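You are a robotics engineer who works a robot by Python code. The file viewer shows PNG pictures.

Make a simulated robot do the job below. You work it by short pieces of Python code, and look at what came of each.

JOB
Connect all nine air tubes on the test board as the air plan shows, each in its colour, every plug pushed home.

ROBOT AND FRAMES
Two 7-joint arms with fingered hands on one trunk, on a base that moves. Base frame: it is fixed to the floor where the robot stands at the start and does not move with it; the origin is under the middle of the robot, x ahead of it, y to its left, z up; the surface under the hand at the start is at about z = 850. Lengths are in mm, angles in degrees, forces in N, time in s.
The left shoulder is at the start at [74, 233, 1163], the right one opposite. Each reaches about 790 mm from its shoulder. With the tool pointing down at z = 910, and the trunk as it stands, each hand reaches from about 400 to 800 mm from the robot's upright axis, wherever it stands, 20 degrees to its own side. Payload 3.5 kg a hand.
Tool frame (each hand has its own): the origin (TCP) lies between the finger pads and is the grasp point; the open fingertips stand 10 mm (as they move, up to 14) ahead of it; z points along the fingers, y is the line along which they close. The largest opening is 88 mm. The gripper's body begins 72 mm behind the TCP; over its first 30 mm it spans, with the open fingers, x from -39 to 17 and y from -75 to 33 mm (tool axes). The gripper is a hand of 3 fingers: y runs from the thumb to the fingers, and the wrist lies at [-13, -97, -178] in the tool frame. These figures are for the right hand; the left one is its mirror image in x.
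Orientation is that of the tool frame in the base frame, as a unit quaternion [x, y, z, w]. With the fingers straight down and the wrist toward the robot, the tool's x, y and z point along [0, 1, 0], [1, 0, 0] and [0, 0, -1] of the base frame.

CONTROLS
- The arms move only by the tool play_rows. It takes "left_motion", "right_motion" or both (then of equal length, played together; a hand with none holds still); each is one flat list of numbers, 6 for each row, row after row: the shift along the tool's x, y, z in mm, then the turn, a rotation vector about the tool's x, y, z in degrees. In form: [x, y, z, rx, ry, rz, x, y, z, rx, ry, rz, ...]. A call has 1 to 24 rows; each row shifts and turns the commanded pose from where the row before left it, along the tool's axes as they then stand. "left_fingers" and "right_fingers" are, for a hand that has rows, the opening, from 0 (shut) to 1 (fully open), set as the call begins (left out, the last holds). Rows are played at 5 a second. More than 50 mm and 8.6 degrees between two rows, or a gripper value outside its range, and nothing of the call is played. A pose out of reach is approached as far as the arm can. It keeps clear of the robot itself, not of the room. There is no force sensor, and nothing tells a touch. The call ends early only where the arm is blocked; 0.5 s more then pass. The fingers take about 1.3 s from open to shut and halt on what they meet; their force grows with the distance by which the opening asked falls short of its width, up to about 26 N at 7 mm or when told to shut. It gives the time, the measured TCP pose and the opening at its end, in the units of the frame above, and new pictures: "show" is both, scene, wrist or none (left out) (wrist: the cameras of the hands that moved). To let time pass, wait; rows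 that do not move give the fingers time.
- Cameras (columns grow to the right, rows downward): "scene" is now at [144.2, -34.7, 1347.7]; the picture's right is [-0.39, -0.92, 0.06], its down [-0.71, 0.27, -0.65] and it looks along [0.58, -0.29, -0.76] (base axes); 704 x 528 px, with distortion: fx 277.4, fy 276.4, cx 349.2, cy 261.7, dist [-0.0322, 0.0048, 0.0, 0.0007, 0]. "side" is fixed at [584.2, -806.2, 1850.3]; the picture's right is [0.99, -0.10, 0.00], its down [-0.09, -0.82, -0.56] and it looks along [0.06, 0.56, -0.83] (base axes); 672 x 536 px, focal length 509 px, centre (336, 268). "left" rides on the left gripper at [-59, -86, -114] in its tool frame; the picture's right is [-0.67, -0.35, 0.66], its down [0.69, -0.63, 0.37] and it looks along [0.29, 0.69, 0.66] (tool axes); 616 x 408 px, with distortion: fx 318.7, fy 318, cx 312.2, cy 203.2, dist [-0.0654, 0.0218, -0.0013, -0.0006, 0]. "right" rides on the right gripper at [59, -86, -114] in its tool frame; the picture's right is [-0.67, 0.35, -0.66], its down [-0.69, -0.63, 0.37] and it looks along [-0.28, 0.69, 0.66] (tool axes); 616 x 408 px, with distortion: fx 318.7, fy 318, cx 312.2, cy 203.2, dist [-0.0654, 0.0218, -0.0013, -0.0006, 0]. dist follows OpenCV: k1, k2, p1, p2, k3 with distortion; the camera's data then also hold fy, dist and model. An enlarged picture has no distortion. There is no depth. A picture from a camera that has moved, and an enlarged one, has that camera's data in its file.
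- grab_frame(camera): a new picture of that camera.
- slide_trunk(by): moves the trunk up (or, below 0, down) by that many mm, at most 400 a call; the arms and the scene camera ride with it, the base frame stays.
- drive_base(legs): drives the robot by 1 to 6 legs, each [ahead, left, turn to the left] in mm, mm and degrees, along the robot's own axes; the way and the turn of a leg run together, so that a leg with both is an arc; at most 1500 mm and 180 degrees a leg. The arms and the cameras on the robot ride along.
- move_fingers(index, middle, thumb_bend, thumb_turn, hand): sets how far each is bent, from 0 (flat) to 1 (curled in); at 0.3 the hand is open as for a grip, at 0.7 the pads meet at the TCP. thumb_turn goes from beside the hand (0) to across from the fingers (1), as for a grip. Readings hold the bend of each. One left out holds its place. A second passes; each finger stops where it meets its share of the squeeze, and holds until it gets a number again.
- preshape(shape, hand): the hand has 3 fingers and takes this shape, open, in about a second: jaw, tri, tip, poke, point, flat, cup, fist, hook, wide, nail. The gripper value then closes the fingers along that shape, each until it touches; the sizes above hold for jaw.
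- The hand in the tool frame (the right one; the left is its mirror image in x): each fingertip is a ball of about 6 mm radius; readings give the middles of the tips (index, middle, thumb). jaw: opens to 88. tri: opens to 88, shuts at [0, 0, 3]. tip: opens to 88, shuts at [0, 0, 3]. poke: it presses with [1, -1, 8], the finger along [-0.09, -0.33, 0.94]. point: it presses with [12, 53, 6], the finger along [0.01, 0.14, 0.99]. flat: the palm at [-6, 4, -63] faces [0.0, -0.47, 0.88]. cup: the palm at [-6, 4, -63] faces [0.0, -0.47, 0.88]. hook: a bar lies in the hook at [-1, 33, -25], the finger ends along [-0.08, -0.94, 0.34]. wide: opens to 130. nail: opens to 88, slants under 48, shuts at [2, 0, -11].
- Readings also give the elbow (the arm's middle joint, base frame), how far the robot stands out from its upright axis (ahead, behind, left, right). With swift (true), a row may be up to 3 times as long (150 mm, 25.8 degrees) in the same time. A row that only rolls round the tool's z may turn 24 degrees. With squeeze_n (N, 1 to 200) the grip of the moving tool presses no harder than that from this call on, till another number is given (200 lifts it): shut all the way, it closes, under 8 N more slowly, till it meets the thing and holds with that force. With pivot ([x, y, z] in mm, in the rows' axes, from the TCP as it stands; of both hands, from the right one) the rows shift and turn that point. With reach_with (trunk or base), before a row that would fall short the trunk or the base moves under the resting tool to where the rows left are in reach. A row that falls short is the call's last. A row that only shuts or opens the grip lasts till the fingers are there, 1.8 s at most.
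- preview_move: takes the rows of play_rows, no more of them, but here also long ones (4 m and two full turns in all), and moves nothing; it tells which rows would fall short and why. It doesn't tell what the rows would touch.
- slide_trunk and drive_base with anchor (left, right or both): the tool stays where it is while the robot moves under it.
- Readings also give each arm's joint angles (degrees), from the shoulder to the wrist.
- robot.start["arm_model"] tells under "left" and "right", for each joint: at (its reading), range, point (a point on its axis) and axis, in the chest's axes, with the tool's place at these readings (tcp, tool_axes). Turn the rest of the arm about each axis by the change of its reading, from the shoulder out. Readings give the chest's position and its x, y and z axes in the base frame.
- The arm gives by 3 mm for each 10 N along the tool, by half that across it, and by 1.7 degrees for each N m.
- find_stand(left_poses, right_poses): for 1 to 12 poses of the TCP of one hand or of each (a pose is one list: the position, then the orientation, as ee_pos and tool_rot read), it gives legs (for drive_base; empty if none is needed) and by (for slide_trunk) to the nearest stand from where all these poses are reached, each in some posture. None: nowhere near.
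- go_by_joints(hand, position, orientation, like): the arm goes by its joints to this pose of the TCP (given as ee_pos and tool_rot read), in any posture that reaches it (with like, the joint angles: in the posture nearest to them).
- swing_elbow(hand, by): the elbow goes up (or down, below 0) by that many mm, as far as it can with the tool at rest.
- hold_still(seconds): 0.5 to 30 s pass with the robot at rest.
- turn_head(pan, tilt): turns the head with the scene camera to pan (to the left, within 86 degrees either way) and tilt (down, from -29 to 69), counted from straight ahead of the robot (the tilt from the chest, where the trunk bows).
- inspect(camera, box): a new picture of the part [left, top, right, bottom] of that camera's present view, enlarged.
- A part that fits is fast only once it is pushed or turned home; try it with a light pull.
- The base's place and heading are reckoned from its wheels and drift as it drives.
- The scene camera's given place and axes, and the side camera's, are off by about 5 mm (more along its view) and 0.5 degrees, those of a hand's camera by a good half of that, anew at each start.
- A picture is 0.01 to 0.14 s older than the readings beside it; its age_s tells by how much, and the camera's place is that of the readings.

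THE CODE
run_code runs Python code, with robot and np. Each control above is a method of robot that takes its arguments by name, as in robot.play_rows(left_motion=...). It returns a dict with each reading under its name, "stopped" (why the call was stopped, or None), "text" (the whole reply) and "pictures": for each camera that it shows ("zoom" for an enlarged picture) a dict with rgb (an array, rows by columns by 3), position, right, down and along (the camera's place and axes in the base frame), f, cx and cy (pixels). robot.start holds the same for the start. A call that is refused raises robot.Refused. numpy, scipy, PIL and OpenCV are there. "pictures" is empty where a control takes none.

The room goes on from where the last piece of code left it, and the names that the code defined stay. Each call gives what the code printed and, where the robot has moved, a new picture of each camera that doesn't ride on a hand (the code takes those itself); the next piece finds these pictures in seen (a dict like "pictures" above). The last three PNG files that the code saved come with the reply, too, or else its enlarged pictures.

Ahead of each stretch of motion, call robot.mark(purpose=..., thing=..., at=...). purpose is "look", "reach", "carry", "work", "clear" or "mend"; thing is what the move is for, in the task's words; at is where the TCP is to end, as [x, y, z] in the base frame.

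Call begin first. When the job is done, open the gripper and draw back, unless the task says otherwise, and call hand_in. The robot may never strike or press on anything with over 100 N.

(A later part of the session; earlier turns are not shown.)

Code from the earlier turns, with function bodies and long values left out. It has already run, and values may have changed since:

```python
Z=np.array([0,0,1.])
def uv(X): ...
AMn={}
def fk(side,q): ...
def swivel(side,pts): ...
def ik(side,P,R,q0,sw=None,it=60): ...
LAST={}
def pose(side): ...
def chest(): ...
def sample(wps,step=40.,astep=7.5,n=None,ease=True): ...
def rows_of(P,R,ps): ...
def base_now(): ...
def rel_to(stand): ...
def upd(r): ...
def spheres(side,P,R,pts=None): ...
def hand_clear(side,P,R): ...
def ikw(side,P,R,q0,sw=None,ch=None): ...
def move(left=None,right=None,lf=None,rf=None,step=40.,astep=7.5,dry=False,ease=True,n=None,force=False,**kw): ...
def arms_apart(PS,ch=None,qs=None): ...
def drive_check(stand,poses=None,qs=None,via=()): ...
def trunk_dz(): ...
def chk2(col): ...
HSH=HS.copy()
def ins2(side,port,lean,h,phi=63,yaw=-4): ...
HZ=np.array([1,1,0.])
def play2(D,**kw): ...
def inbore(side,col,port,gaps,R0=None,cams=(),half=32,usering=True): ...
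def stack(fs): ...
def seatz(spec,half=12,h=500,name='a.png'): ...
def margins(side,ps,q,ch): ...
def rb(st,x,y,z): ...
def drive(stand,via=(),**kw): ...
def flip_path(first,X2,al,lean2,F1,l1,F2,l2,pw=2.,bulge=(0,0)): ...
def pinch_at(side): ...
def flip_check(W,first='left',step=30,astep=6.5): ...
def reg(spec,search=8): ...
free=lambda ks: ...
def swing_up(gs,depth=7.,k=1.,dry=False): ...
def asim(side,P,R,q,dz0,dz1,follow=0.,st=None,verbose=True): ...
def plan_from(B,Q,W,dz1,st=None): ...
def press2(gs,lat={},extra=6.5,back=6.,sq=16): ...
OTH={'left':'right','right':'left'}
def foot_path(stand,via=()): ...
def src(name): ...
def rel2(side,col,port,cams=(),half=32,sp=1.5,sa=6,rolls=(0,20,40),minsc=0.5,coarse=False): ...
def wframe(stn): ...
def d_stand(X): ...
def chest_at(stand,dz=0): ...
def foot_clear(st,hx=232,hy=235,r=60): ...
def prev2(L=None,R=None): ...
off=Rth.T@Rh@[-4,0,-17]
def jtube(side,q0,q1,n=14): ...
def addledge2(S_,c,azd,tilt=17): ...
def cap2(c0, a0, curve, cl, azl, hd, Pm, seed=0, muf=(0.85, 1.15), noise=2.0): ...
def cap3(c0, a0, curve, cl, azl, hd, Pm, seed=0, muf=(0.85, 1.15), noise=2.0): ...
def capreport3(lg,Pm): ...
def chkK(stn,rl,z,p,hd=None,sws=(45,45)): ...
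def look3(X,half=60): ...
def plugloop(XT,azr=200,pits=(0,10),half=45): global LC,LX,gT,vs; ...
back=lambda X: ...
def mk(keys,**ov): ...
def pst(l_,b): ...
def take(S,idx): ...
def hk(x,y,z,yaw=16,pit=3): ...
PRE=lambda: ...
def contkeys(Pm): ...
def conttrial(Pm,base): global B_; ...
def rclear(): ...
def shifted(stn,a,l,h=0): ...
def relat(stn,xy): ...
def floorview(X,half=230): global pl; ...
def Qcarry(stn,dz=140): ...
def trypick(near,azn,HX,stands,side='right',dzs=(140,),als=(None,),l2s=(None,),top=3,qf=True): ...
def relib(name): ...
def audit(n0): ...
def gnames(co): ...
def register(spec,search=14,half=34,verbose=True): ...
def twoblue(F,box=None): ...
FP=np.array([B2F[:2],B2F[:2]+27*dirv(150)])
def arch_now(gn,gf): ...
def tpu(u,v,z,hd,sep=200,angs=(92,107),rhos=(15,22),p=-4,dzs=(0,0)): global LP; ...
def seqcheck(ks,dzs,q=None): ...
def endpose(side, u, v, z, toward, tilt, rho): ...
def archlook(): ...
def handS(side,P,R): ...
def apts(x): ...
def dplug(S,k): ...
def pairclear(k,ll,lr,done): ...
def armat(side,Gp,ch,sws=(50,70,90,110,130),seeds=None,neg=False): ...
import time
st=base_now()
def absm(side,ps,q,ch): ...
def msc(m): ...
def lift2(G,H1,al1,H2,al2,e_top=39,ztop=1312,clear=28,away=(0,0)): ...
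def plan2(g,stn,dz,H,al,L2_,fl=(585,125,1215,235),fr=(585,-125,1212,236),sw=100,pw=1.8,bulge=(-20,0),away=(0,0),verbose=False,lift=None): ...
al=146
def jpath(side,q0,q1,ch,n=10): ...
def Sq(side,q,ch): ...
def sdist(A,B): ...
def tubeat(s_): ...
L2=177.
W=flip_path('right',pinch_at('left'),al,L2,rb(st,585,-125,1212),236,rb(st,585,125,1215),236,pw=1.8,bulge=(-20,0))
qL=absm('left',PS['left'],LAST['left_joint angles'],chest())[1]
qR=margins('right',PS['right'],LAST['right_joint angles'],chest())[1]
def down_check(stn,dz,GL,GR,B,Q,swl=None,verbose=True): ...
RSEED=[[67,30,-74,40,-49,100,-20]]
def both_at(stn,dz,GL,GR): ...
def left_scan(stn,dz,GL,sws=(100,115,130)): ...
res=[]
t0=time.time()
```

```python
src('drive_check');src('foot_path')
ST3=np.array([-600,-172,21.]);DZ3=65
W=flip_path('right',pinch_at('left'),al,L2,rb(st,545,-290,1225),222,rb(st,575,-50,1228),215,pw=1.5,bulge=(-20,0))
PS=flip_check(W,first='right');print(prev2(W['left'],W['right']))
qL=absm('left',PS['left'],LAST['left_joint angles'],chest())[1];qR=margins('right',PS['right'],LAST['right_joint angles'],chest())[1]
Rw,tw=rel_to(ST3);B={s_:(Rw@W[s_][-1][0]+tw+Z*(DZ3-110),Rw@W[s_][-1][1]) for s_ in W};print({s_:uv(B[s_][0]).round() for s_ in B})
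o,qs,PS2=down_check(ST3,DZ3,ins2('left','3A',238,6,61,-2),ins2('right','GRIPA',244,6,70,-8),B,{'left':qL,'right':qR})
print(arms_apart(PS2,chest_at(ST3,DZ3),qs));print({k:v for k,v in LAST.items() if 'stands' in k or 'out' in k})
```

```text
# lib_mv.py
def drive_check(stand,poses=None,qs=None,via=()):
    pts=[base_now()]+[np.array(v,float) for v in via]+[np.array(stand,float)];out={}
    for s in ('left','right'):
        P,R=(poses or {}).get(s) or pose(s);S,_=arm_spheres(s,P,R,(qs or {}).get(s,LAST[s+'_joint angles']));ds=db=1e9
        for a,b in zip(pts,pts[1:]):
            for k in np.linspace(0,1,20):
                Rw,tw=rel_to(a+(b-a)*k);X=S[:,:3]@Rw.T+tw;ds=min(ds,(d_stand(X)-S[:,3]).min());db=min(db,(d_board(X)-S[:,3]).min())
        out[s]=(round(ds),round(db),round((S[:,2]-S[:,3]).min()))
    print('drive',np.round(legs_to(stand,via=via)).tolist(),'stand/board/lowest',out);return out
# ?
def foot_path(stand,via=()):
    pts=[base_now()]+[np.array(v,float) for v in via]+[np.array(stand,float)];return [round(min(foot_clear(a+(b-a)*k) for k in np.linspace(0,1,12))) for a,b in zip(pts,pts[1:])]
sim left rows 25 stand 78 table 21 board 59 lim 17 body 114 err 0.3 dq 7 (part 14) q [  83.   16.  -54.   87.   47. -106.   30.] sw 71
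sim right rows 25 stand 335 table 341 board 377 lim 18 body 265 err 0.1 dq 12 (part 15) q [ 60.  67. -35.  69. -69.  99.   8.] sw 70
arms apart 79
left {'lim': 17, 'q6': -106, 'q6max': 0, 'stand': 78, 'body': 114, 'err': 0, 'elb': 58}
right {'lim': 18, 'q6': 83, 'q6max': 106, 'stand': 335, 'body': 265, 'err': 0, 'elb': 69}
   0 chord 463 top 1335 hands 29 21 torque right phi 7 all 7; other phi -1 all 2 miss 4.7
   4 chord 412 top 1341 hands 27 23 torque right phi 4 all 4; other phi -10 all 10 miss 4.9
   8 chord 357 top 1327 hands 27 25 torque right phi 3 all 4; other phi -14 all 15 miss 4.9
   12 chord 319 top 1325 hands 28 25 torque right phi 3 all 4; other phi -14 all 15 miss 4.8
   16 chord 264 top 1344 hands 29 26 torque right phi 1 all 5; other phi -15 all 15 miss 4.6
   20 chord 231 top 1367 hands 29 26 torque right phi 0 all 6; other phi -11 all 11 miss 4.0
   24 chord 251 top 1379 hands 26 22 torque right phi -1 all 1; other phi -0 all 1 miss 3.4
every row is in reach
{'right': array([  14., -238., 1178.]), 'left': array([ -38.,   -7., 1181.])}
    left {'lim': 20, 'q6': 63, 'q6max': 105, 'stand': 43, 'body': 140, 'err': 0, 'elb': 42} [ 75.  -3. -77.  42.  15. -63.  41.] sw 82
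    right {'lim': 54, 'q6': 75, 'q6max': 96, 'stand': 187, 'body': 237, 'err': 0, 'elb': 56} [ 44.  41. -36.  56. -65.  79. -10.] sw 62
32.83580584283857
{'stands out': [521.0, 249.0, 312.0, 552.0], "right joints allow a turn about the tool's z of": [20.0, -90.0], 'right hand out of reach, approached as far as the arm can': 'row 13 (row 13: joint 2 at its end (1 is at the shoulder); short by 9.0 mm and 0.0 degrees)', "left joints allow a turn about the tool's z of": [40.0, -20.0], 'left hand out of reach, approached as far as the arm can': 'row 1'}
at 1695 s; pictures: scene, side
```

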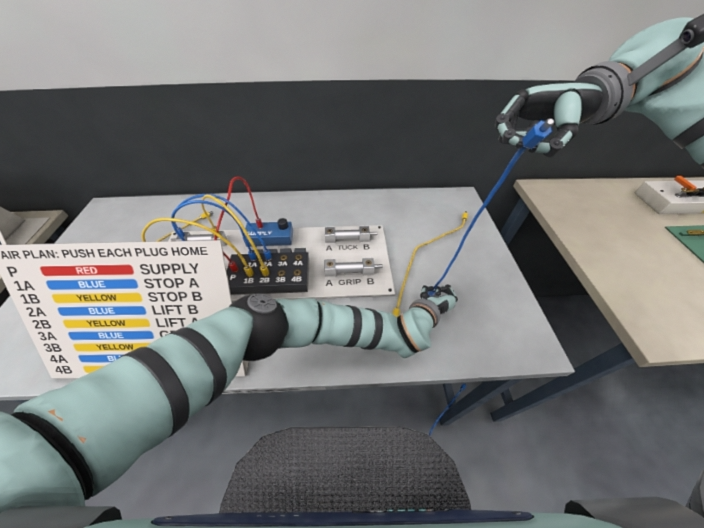

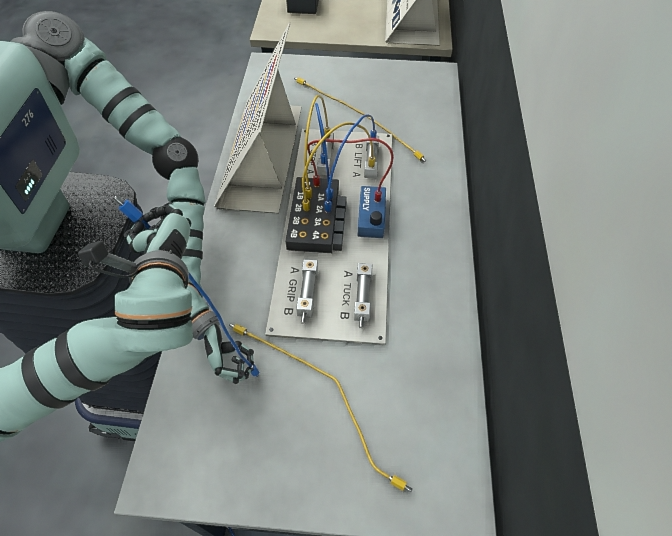

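```python
W=flip_path('right',pinch_at('left'),al,L2,rb(st,545,-290,1225),222,rb(st,575,-50,1228),215,pw=1.7,bulge=(-20,0))
robot.mark(purpose='carry',thing='blue tube (3A - GRIP A)',at=W['left'][-1][0].tolist())
move(left=W['left'],right=W['right'],step=30,astep=6.5)
gs=chk2('b')
print(swivel('left',fk('left',np.array(LAST['left_joint angles']))[2]))
drive_check(ST3);print(foot_path(ST3))
```

```text
left t 1702.0 at [  20.77 -226.13 1225.  ] miss [-0.63  1.4  -0.54] 0.54 deg grip 0.4 q [  80   13  -49   88   43 -109   27] elbow [-217.   30. 1215.]
right t 1702.0 at [ -21.73 -460.78 1222.7 ] miss [-0.65  0.07  0.16] 0.26 deg grip 0.2 q [ 60  68 -35  70 -68  98   9] elbow [-348. -646. 1247.]
left a [-0.0, 0.1, -1.0]  centre [-19.67  -5.22   1.51] phi 59.3 yaw -4.8 off-flat 9 tips in plug [[-7.6, 0.9, -20.1], [6.6, -4.5, -20.8]] inl 0.94 n 36
right a [-0.01, -0.26, -0.96]  centre [22.35 -6.21 -2.24] phi 72.6 yaw -10.8 off-flat -23 tips in plug [[4.4, 4.6, -22.6], [-1.4, -9.1, -21.7]] inl 0.97 n 31
64.59117225846916
drive [[-41.0, -5.0, 23.0]] stand/board/lowest {'left': (87, 285, 1161), 'right': (304, 324, 1192)}
[31]
at 1702 s; pictures: scene, side, a.png
```

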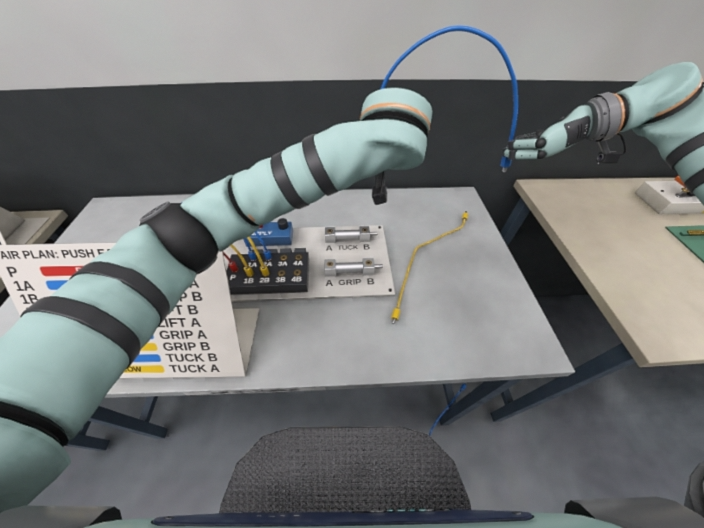

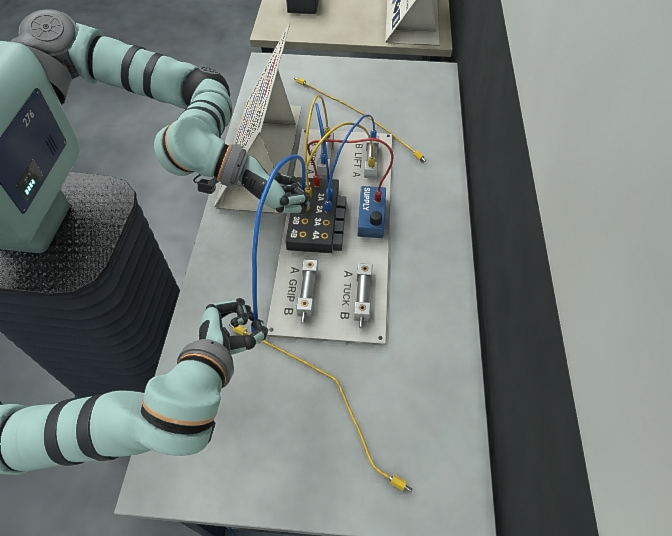

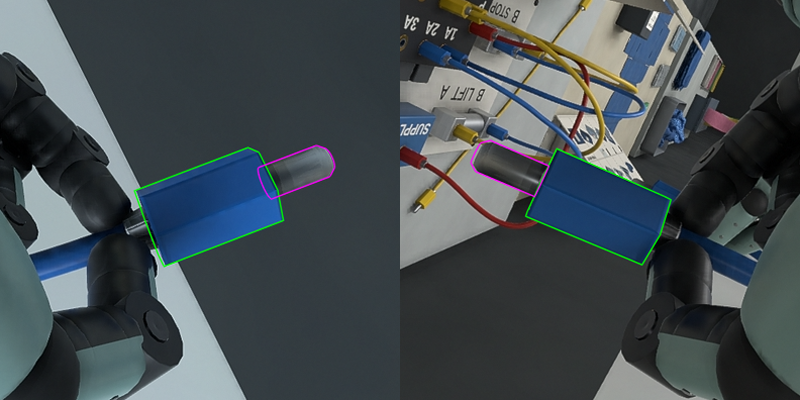

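```python
Rw,tw=rel_to(ST3)
robot.mark(purpose='carry',thing='blue tube (3A - GRIP A)',at=(Rw@pose('left')[0]+tw).tolist())
drive(ST3)
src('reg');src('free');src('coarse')
try:
    o_=reg({'scene':free(['GRIPA','GRIPB','TUCKA','TUCKB','3A','3B','4A','4B'])})
except Exception as e: print('reg failed',e)
st=base_now();o_,Rb_=wframe(st);print(st)
```

```text
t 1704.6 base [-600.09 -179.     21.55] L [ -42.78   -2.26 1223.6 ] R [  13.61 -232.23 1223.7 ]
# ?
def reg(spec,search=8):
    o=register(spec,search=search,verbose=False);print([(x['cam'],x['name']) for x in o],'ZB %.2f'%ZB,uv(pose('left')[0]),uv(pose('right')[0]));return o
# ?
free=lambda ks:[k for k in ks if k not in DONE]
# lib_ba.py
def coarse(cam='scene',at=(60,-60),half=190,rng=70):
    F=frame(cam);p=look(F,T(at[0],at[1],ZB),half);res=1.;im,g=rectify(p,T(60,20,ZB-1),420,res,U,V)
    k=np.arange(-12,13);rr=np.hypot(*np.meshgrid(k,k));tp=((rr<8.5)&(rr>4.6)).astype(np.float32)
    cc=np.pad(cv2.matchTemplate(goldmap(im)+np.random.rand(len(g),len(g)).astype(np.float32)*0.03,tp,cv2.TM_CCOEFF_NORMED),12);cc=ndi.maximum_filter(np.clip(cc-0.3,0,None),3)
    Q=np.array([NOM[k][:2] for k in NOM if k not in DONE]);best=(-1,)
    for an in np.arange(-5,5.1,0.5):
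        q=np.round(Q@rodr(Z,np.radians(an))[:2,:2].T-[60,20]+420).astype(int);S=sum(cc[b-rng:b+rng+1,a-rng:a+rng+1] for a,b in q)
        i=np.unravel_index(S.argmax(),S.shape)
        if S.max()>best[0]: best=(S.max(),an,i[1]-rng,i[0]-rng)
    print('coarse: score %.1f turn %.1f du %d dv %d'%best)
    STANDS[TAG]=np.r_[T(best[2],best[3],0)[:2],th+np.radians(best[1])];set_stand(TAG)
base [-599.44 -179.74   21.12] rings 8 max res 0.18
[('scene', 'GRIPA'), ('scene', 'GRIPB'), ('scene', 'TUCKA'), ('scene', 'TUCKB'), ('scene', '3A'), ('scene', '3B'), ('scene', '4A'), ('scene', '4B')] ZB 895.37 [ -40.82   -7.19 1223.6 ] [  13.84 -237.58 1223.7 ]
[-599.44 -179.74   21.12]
at 1705 s; pictures: scene, side, 4945_zoom.png, 4946_zoom.png, 4947_zoom.png
```

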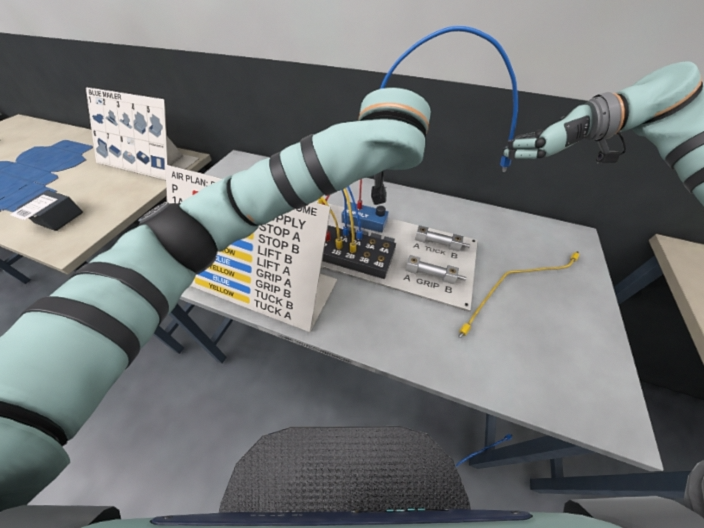

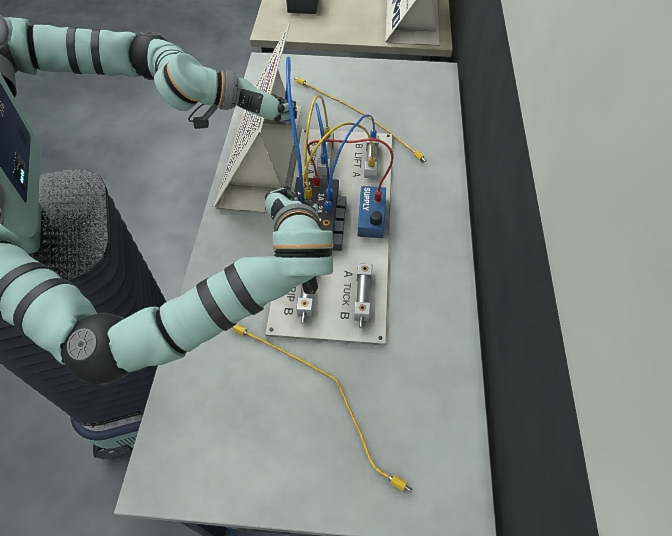

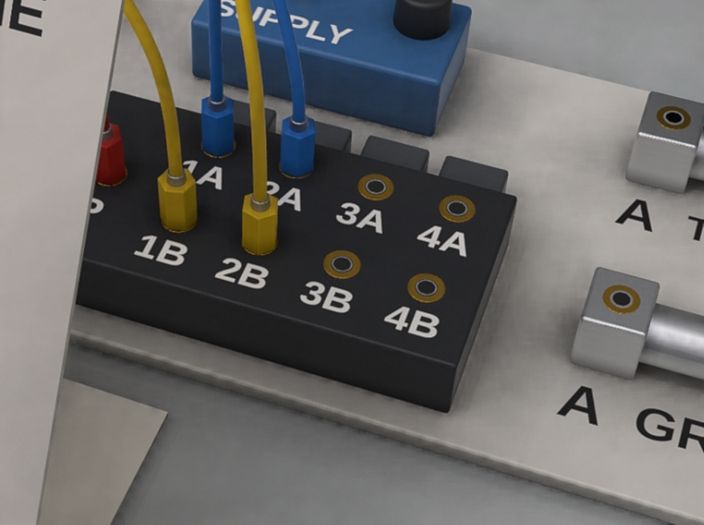

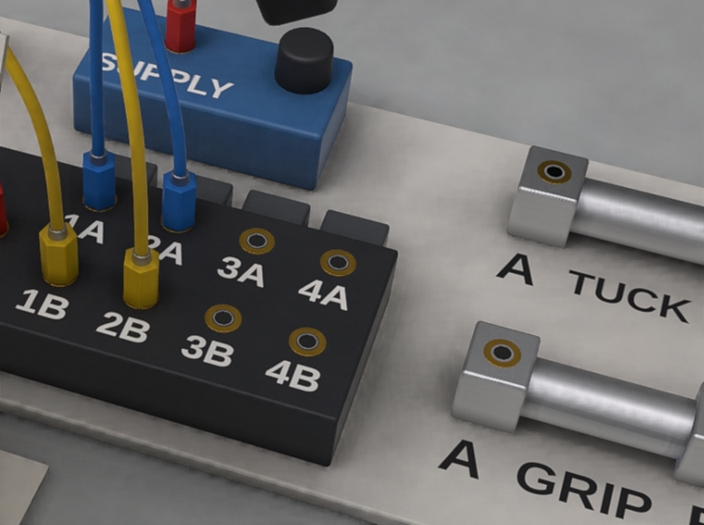

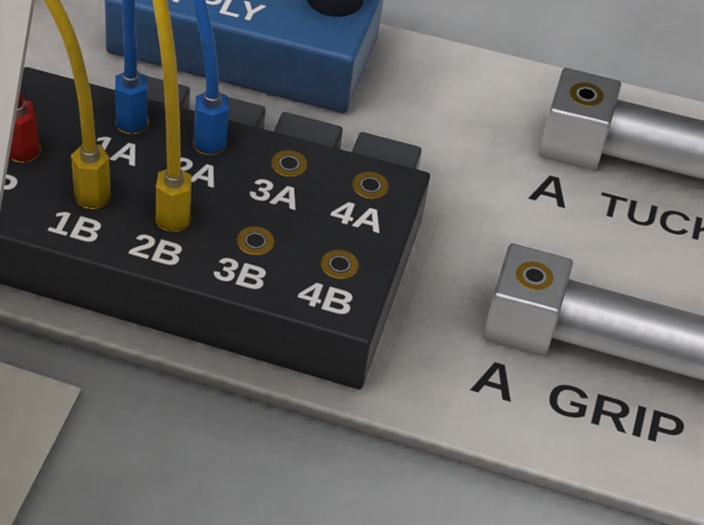

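```python
Bp={s_:pose(s_) for s_ in OTH};ch0=chest()
def elb_dz(side,sw):
    q0=np.array(LAST[side+'_joint angles'],float);q=ikw(side,*pose(side),q0,sw);pc,Rc=chest();return q,((fk(side,q)[2][3]-fk(side,q0)[2][3])@Rc.T)[2]
qL1,up=elb_dz('left',112);print(qL1.round(),up)
for dz1 in (65,45):
  Q={'left':asim('left',*Bp['left'],qL1,trunk_dz(),dz1),'right':asim('right',*Bp['right'],np.array(LAST['right_joint angles'],float),trunk_dz(),dz1)}
  for ll,lr in ((238,244),(240,252)):
    GL=ins2('left','3A',ll,6,60,-4);GR=ins2('right','GRIPA',lr,6,68,-8)
    WD={'left':[off(GL,-15,-22,z=1130),off(GL,0,-14,z=1030),off(GL,0,-3,dz=30),GL],'right':[off(GR,8,-75,z=1130),off(GR,3,-35,z=1030),off(GR,0,-6,dz=30),GR]}
    print(dz1,ll,lr);PS=plan_from(Bp,Q,WD,dz1)
    SL=handS('left',*GL);SR=handS('right',*GR);D=np.linalg.norm(SL[:,None,:3]-SR[None,:,:3],axis=2)-SL[:,3:4]-SR[None,:,3];i,j=np.unravel_index(D.argmin(),D.shape);print('   hands apart %.0f'%D.min(),i,j,uv(SL[i,:3]).round(),uv(SR[j,:3]).round())
print(HSH)
```

```text
[108.  26. -87.  88.  64. -90.  51.] 150.7828444057829
asim left stand 114 err 0.1 lim 48 body 190 [113.  28. -84.  88.  69. -91.  47.]
asim right stand 304 err 0.1 lim 63 body 294 [ 67.  69. -35.  69. -69. 101.  12.]
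65 238 244
left down {'lim': 21, 'q6': -90, 'q6max': 0, 'stand': 47, 'body': 147, 'err': 0, 'elb': 42} [  85.   -2. -103.   42.   33.  -61.   58.] board 19 (part 14) stand 90
   tubes {'P': (104, 14), '1A': (60, 14), '1B': (69, 14), '2B': (36, 14), '2A': (24, 14)}
right down {'lim': 55, 'q6': 75, 'q6max': 98, 'stand': 210, 'body': 238, 'err': 0, 'elb': 57} [ 44.  41. -37.  57. -65.  78.  -8.] board 17 (part 0) stand 222
   tubes {'P': (226, 15), '1A': (184, 10), '1B': (184, 15), '2B': (144, 15), '2A': (150, 15)}
apart 40 rows 14
   hands apart 40 5 10 [-15. -70. 997.] [ -22. -135.  971.]
65 240 252
left down {'lim': 19, 'q6': -90, 'q6max': 0, 'stand': 52, 'body': 142, 'err': 0, 'elb': 39} [  86.   -4. -103.   39.   35.  -62.   58.] board 20 (part 14) stand 95
   tubes {'P': (105, 14), '1A': (60, 14), '1B': (69, 14), '2B': (37, 14), '2A': (25, 14)}
right down {'lim': 42, 'q6': 90, 'q6max': 100, 'stand': 215, 'body': 235, 'err': 0, 'elb': 44} [ 51.  38. -42.  44. -68.  93. -20.] board 20 (part 0) stand 226
   tubes {'P': (228, 15), '1A': (187, 10), '1B': (186, 15), '2B': (146, 15), '2A': (151, 16)}
apart 42 rows 14
   hands apart 42 5 10 [-14. -71. 997.] [ -23. -138.  971.]
asim left stand 114 err 0.1 lim 48 body 183 [116.  29. -82.  89.  72. -93.  45.]
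asim right stand 304 err 0.1 lim 62 body 294 [ 69.  71. -34.  70. -69. 102.  14.]
45 238 244
left down {'lim': 25, 'q6': -92, 'q6max': 0, 'stand': 40, 'body': 158, 'err': 0, 'elb': 50} [  89.    2. -101.   50.   35.  -66.   59.] board 19 (part 14) stand 90
   tubes {'P': (104, 14), '1A': (60, 14), '1B': (69, 14), '2B': (36, 14), '2A': (24, 14)}
right down {'lim': 62, 'q6': 73, 'q6max': 98, 'stand': 210, 'body': 248, 'err': 0, 'elb': 64} [ 44.  44. -36.  64. -64.  75.  -2.] board 17 (part 0) stand 222
   tubes {'P': (226, 15), '1A': (184, 10), '1B': (184, 15), '2B': (144, 15), '2A': (150, 15)}
apart 40 rows 14
   hands apart 40 5 10 [-15. -70. 997.] [ -22. -135.  971.]
45 240 252
left down {'lim': 23, 'q6': -92, 'q6max': 0, 'stand': 44, 'body': 154, 'err': 0, 'elb': 48} [  90.    0. -101.   48.   38.  -68.   60.] board 20 (part 14) stand 95
   tubes {'P': (105, 14), '1A': (60, 14), '1B': (69, 14), '2B': (37, 14), '2A': (25, 14)}
right down {'lim': 51, 'q6': 87, 'q6max': 101, 'stand': 215, 'body': 245, 'err': 0, 'elb': 53} [ 50.  42. -40.  53. -67.  90. -13.] board 20 (part 0) stand 226
   tubes {'P': (228, 15), '1A': (187, 10), '1B': (186, 15), '2B': (146, 15), '2A': (151, 16)}
apart 42 rows 14
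   hands apart 42 5 10 [-14. -71. 997.] [ -23. -138.  971.]
[[  63.  -97. -125.   20.]
 [  30.  -80. -130.   10.]
 [ -13.  -64. -134.   41.]
 [ -13.  -82. -158.   44.]
 [ -10.  -38. -105.   26.]
 [  -8.  -12.  -88.   22.]
 [  -5.   10.  -72.   20.]
 [   8.   25.  -52.   10.]
 [ -14.   25.  -50.   10.]
 [   3.   27.  -28.    8.]
 [ -14.   22.  -22.    8.]
 [  -9.    3.  -27.    8.]
 [   8.  -45.  -70.   15.]
 [   3.  -34.  -38.    9.]
 [   2.  -22.  -10.    9.]
 [   1.   17.  -14.    8.]]
at 1705 s; pictures: none, as the robot has not moved
```

```python
GL=ins2('left','3A',238,6,60,-4);GR=ins2('right','GRIPA',244,6,68,-8)
robot.mark(purpose='carry',thing='blue tube (3A - GRIP A)',at=GL[0].tolist())
upd(robot.swing_elbow(hand='left',by=150));upd(robot.slide_trunk(by=65-trunk_dz(),anchor='both'));print(trunk_dz(),LAST['left_joint angles'],uv(pose('left')[0]),uv(pose('right')[0]))
def armstate(s_='left'):
    pc,Rc=chest();q=np.array(LAST[s_+'_joint angles'],float);W_=fk(s_,q)[2];S=spheres(s_,*pose(s_),W_@Rc.T+pc);print(s_,'sw %.0f stand %.0f'%(swivel(s_,W_),(d_stand(S[:,:3])-S[:,3]).min()))
WD={'left':[off(GL,-15,-22,z=1130),off(GL,0,-14,z=1040),off(GL,0,-7,dz=55)],'right':[off(GR,8,-75,z=1130),off(GR,3,-35,z=1040),off(GR,0,-14,dz=55)]}
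move(left=WD['left'],right=WD['right'],step=25,astep=6);armstate()
gs=chk2('b')
print(absm('left',sample([pose('left'),GL,off(GL,0,0,dz=-22)],20,6),LAST['left_joint angles'],chest()))
```

```text
65.0 [113.7, 28.6, -83.4, 89.9, 69.9, -92.5, 48.2] [ -40.34   -6.57 1223.8 ] [  13.68 -238.79 1224.9 ]
left t 1710.7 at [  34.12  -21.98 1001.7 ] miss [ 0.29  0.04 -0.18] 0.20 deg grip 0.4 q [ 94   6 -97  58  42 -72  56] elbow [-330.   85. 1202.]
right t 1710.7 at [   1.99 -143.83 1001.3 ] miss [-0.03  0.86 -0.91] 0.35 deg grip 0.2 q [ 44  51 -34  72 -63  74   5] elbow [-224. -497. 1082.]
left sw 112 stand 61
left a [0.01, 0.03, -1.0]  centre [-19.84  -5.26   1.04] phi 58.2 yaw -4.4 off-flat 21 tips in plug [[-3.7, 6.7, -19.9], [1.9, -7.4, -20.8]] inl 1.00 n 29
right a [0.02, -0.07, -1.0]  centre [22.32 -6.07 -1.92] phi 71.0 yaw -10.5 off-flat -21 tips in plug [[3.9, 4.7, -22.7], [-1.5, -9.1, -21.8]] inl 0.90 n 31
({'lim': 21, 'q6': 63, 'q6max': 70, 'stand': 44, 'body': 149, 'err': 0, 'elb': 44}, array([  85.95,   -1.65, -102.37,   44.16,   33.39,  -63.08,   59.2 ]))
at 1711 s; pictures: scene, side, a.png
```

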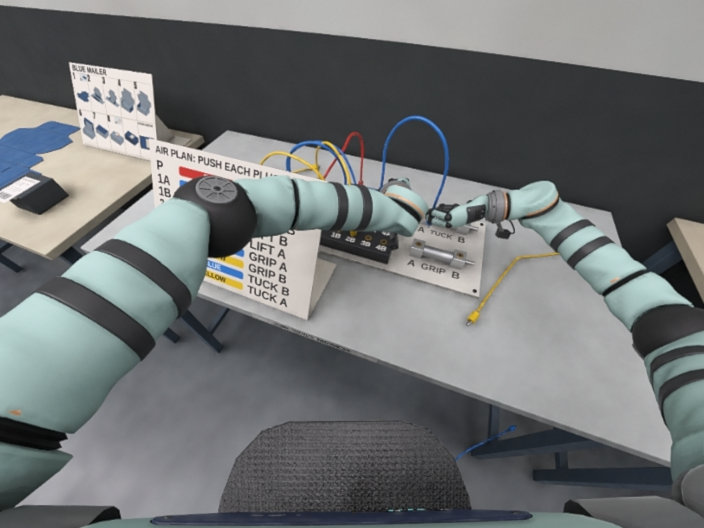

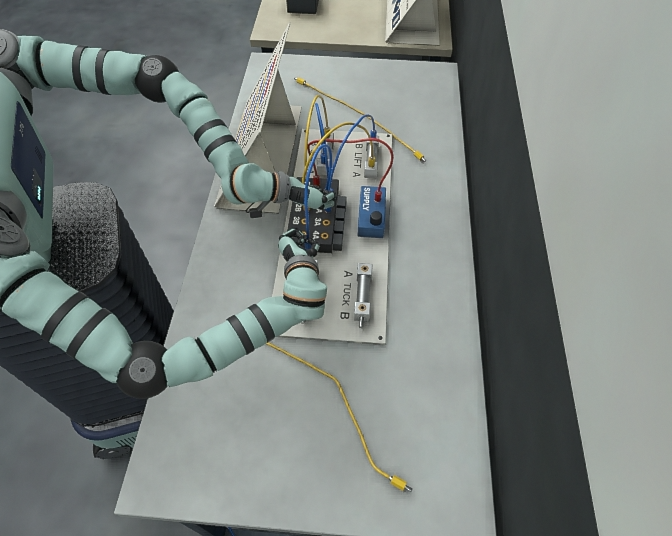

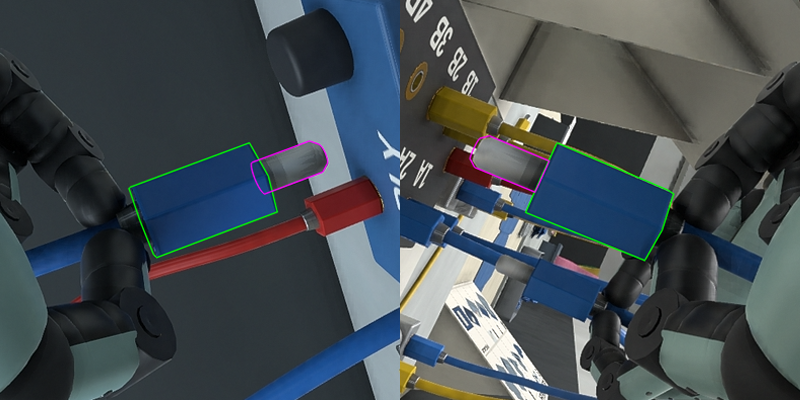

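```python
GL=ins2('left','3A',238,6,59,-4.4);GR=ins2('right','GRIPA',244,6,69.5,-9.5)
for s_,G_ in (('left',GL),('right',GR)): print(hand_clear(s_,*off(G_,0,0,dz=-22)))
move(left=[off(GL,0,-2,dz=22),GL],right=[off(GR,0,-3,dz=22),GR],step=16,astep=4);armstate()
gl,gr=stack([lambda:rel2('left','b','3A',['right']),lambda:rel2('right','b','GRIPA',['scene'])])
```

```text
board 19 (part 14) stand 88
board 17 (part 0) stand 224
left t 1712.2 at [ 33.57 -14.6  948.1 ] miss [-0.24 -0.45  1.44] 0.44 deg grip 0.4 q [ 88   2 -99  52  35 -67  59] elbow [-338.   72. 1162.]
right t 1712.2 at [   2.53 -133.2   947.8 ] miss [0.2  0.27 0.09] 0.16 deg grip 0.2 q [ 42  44 -35  64 -62  76  -4] elbow [-231. -474. 1058.]
left sw 111 stand 46
  ring left (array([-1.38, -0.76]), 0.92)
  ring right (array([-4.01, -2.84]), 0.36)
 [ 26.12 -19.37 928.71] a [-0.03, -0.009, -1.0] tip [ 25.29 -19.61 901.33] inl 0.97 n 59 sc 28.5 sd [0.42 0.24 0.09] [0.28 0.33 0.84] off [[0.0, 0.0], [-0.5, 0.7]]
  centre [-19.89  -4.78   1.9 ] phi 60.3 yaw -6.0 off-flat 21 tips in plug [[-4.5, 5.2, -20.5], [0.9, -9.1, -20.9]] inl 0.97 n 59
tip - port [-0.71  0.39  5.96] gap 20.4 reading error [-0.37  1.14 -1.03]
  ring right (array([ 0.12, -0.57]), 0.86)
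  ring scene (array([-0.05, -0.05]), 0.97)
 [   1.01 -142.71  927.  ] a [-0.014, -0.026, -1.0] tip [   0.62 -143.41  899.61] inl 0.97 n 33 sc 14.5 sd [0.12 0.67 0.12] [1.2  0.71 1.39] off [[0.0, 0.0], [0.0, 0.0]]
  centre [22.15 -6.38 -1.75] phi 71.2 yaw -9.6 off-flat -28 tips in plug [[5.1, 4.7, -22.5], [-1.9, -8.4, -21.9]] inl 0.97 n 33
tip - port [0.62 0.59 6.25] gap 20.6 reading error [0.56 0.12 0.12]
at 1712 s; pictures: scene, side, a.png
```

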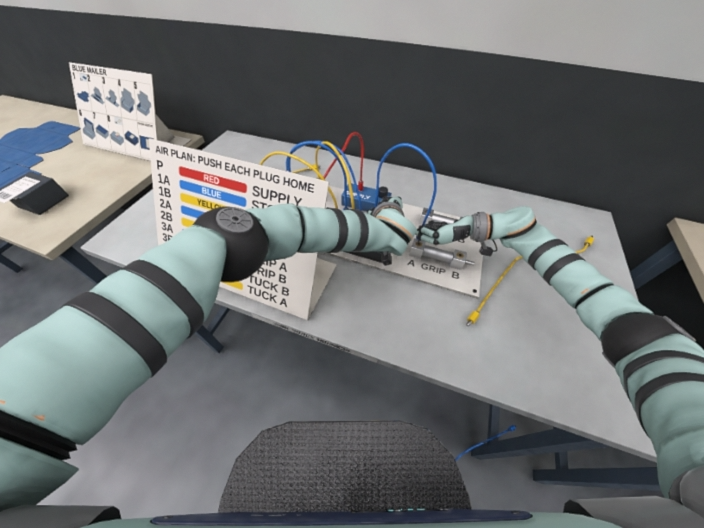

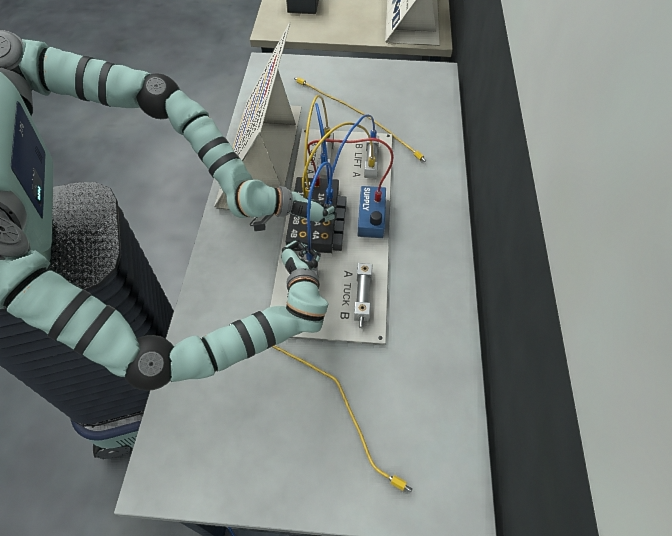

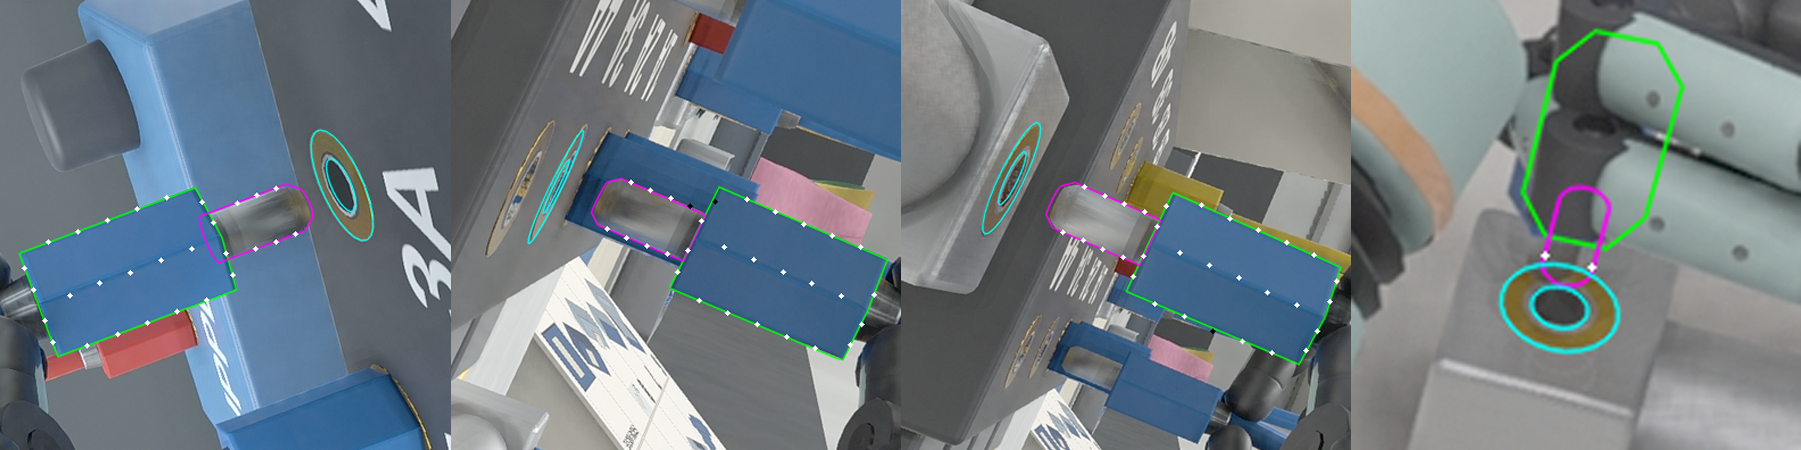

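```python
robot.mark(purpose='work',thing='blue tube: plugs into 3A and GRIP A',at=off(GL,0,0,dz=-19)[0].tolist())
def enter2(col,pl,pr,cl=(),cr=(),gl=None,gr=None):
    M=lambda:stack([lambda:rel2('left',col,pl,cl),lambda:rel2('right',col,pr,cr)])
    play2({'left':[-gl['d']+Z*2.0],'right':[-gr['d']+Z*2.0]});gl,gr=M()
    if max(np.linalg.norm(g_['d']*HZ) for g_ in (gl,gr))<1.5 and all(0.3<g_['d'][2]<3.8 for g_ in (gl,gr)):
        play2({s_:[-g_['d']*HZ*0.7,-Z*(g_['d'][2]+2.5)/2,-Z*(g_['d'][2]+2.5)/2] for s_,g_ in (('left',gl),('right',gr))});gl,gr=M()
    else: print('NOT ENTERED')
    return gl,gr
gl,gr=enter2('b','3A','GRIPA',['right'],['scene'],gl,gr)
```

```text
t 1713.6 left asked [ 0.7 -0.4 -4. ] went [ 1.2 -0.5 -5.1] [[-3.8, 3.9, -9.7], [-2.4, -11.2, -11.3]]
t 1713.6 right asked [-0.6 -0.6 -4.2] went [-1.5 -0.8 -4.9] [[2.9, 3.8, -10.7], [1.1, -10.9, -11.3]]
  ring left (array([-0.1 , -0.72]), 0.91)
  ring right (array([-0.17, -1.38]), 0.37)
 [ 27.32 -20.3  924.78] a [-0.036, -0.01, -0.999] tip [ 26.32 -20.57 897.4 ] inl 0.93 n 59 sc 28.5 sd [0.42 0.24 0.09] [0.28 0.33 0.87] off [[0.0, 0.0], [-0.5, -0.7]]
  centre [-19.96  -4.93   1.79] phi 60.5 yaw -6.2 off-flat 21 tips in plug [[2.3, 6.6, -20.6], [-7.3, -5.3, -20.9]] inl 0.93 n 59
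tip - port [ 0.32 -0.57  2.03] gap 16.4 reading error [-0.19  0.68  0.16]
  ring right (array([ 0.17, -1.67]), 0.87)
  ring scene (array([-0.05,  0.05]), 0.98)
 [   0.58 -143.11  922.69] a [-0.017, 0.003, -1.0] tip [   0.11 -143.04  895.29] inl 0.85 n 33 sc 14.2 sd [0.12 0.54 0.12] [1.15 0.68 1.31] off [[0.0, 0.0], [-0.0, -0.0]]
  centre [21.9  -6.27 -1.55] phi 69.8 yaw -8.7 off-flat -28 tips in plug [[5.0, 5.1, -22.3], [-2.0, -8.0, -21.9]] inl 0.85 n 33
tip - port [0.11 0.96 1.93] gap 16.3 reading error [1.57 0.31 0.51]
t 1714.6 left asked [-0.2  0.4 -4.5] went [-1.3  1.  -4.2] [[-3.8, 3.9, -9.7], [-2.4, -11.2, -11.3]]
t 1714.6 right asked [-0.1 -0.7 -4.4] went [ 0.2  0.8 -3.6] [[2.9, 3.8, -10.7], [1.1, -10.9, -11.3]]
  ring left (array([-0.5 , -0.78]), 0.97)
  ring right (array([ 0.67, -0.72]), 0.47)
 [ 26.05 -19.64 920.24] a [-0.035, -0.038, -0.999] tip [ 25.08 -20.7  892.88] inl 0.92 n 60 sc 28.5 sd [0.42 0.24 0.09] [0.29 0.35 0.87] off [[0.0, 0.0], [0.1, 0.1]]
  centre [-20.15  -4.58   1.5 ] phi 61.9 yaw -5.4 off-flat 21 tips in plug [[2.1, 6.6, -20.4], [-7.5, -5.2, -21.0]] inl 0.92 n 60
tip - port [-0.92 -0.7  -2.49] gap 11.9 reading error [-0.26  0.87 -0.2 ]
  ring right (array([ 1.05, -1.05]), 0.91)
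  ring scene (array([0.05, 0.  ]), 0.97)
 [   0.59 -142.65  917.97] a [-0.011, -0.047, -0.999] tip [   0.3  -143.94  890.6 ] inl 0.85 n 33 sc 13.1 sd [0.12 0.61 0.11] [1.07 0.66 1.33] off [[0.0, 0.0], [0.0, 0.0]]
  centre [22.03 -6.61 -1.9 ] phi 72.2 yaw -10.5 off-flat -27 tips in plug [[5.2, 4.5, -22.5], [-1.6, -8.6, -21.6]] inl 0.85 n 33
tip - port [ 0.3   0.06 -2.77] gap 11.6 reading error [ 1.33  0.41 -0.53]
at 1715 s; pictures: scene, side, a.png
```

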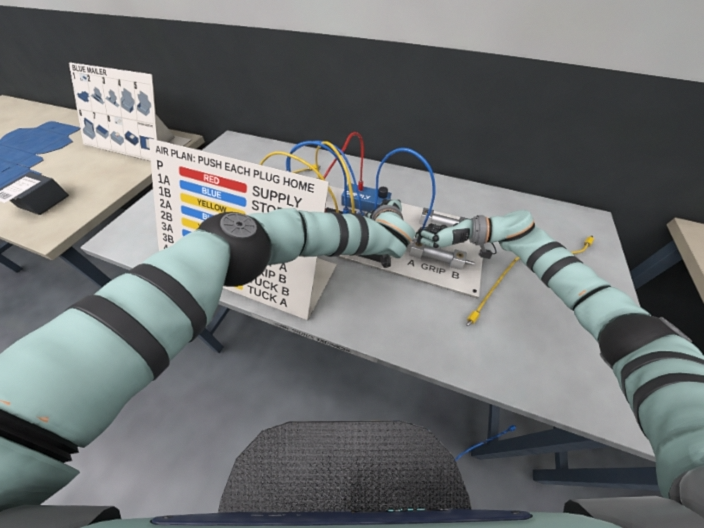

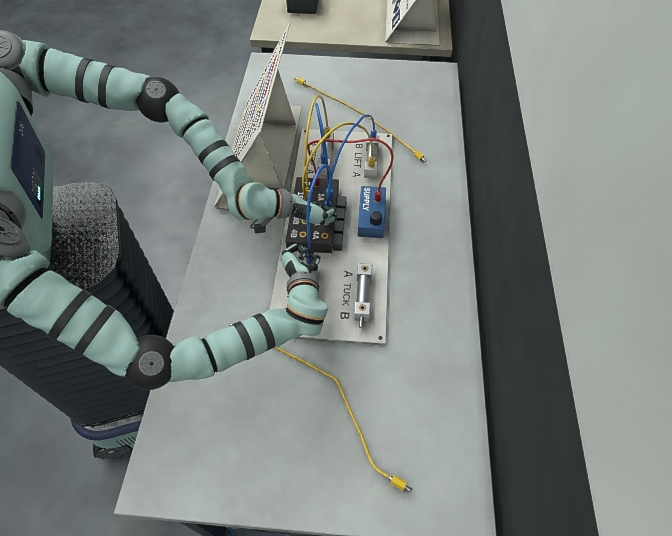

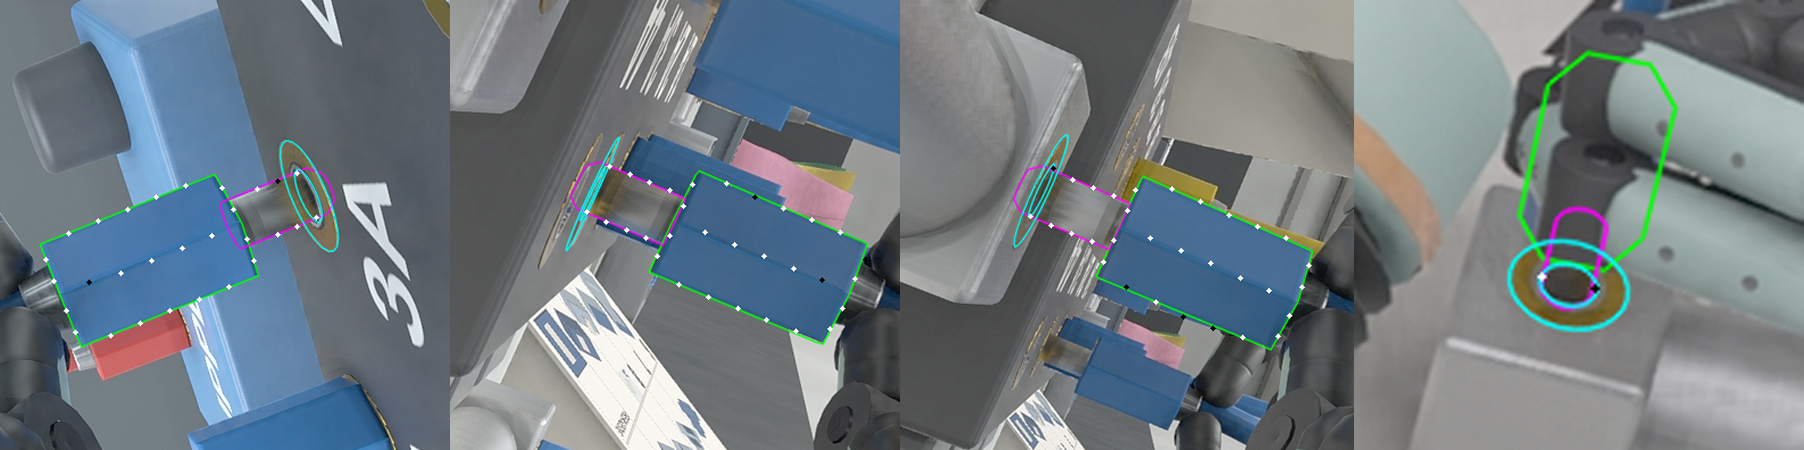

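```python
swing_up({'left':gl,'right':gr},k=0.7)
gl,gr=stack([lambda:inbore('left','b','3A',(7,5.5,8.5)),lambda:inbore('right','b','GRIPA',(7,5.5,8.5))]);armstate()
```

```text
left turn 2.1 pushed home: board 18 (part 14) stand 91
sim left rows 4 stand 43 table 50 board 18 lim 21 body 148 err 0.2 dq 3 (part 14) q [  85.   -2. -102.   44.   30.  -64.   61.] sw 111
right turn 1.9 pushed home: board 9 (part 0) stand 226
sim right rows 4 stand 220 table 17 board 9 lim 55 body 236 err 0.3 dq 2 (part 0) q [ 42.  41. -35.  57. -62.  79. -12.] sw 63
left 3A gap 9.2 a [0.001, -0.005, -1.0] soft [0.15]  centre [-20.05  -4.65   1.76] phi 61.3 yaw -4.9 off-flat 21 tips in plug [[2.2, 6.8, -20.4], [-7.3, -5.0, -21.1]] inl 0.86 n 29
right GRIPA gap 9.6 a [0.02, -0.003, -1.0] soft [0.15]  centre [21.01 -8.2  -0.14] phi 71.0 yaw -11.4 off-flat -26 tips in plug [[7.8, 5.6, -21.2], [1.4, -7.8, -22.1]] inl 0.90 n 31
left sw 111 stand 46
at 1716 s; pictures: scene, side, a.png
```

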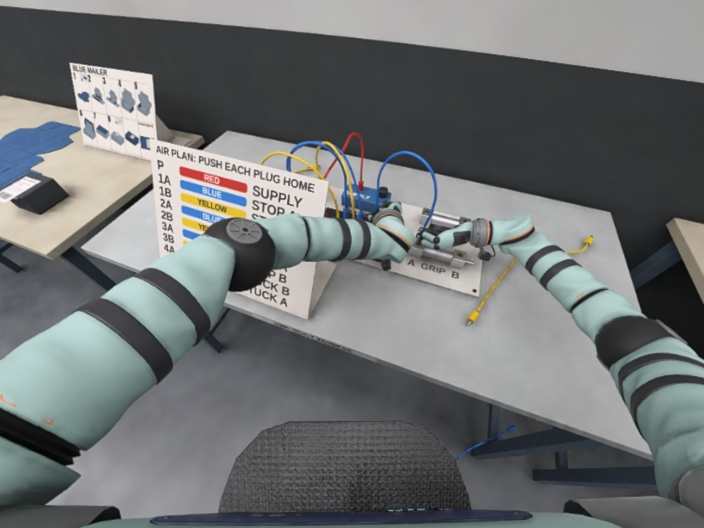

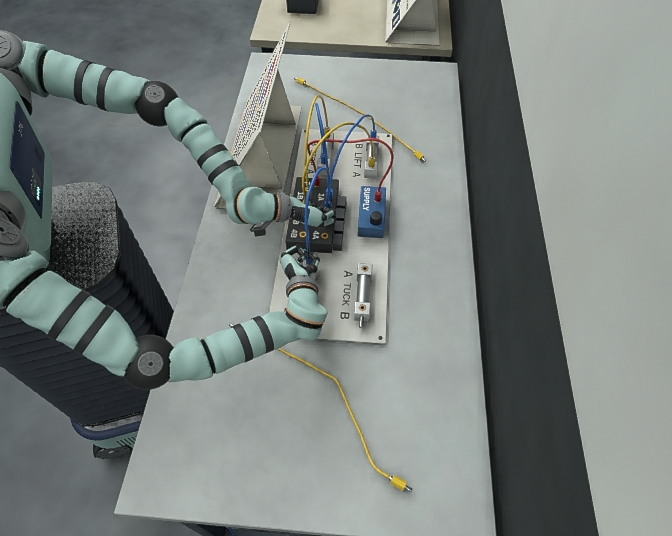

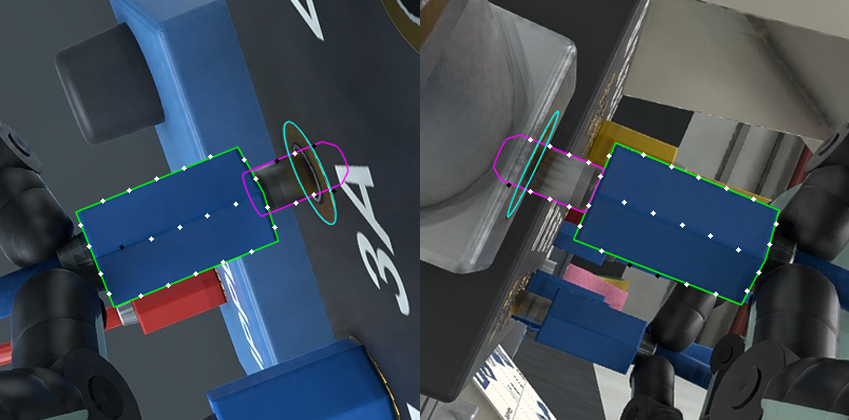

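```python
press2({'left':gl,'right':gr},lat={'left':(gl['a']*HZ)*20,'right':(gr['a']*HZ)*12},extra=5.5)
seatz([('left','3A'),('right','GRIPA'),('right','3A'),('scene','GRIPA')],half=14,h=420)
print(uv(pose('left')[0]),uv(pose('right')[0]))
```

```text
t 1717.7 left asked [ 0.  -0.1 -8.7] went [ 0.1 -1.8 -9.3] [[-4.2, 4.7, -9.4], [-1.2, -10.0, -11.0]]
t 1717.7 right asked [ 0.2 -0.  -9.1] went [  2.5  -1.3 -10.8] [[2.3, 3.6, -9.4], [0.9, -10.1, -12.1]]
[ 32.72 -16.12 927.  ] [   1.86 -137.03  926.2 ]
at 1718 s; pictures: scene, side, a.png
```

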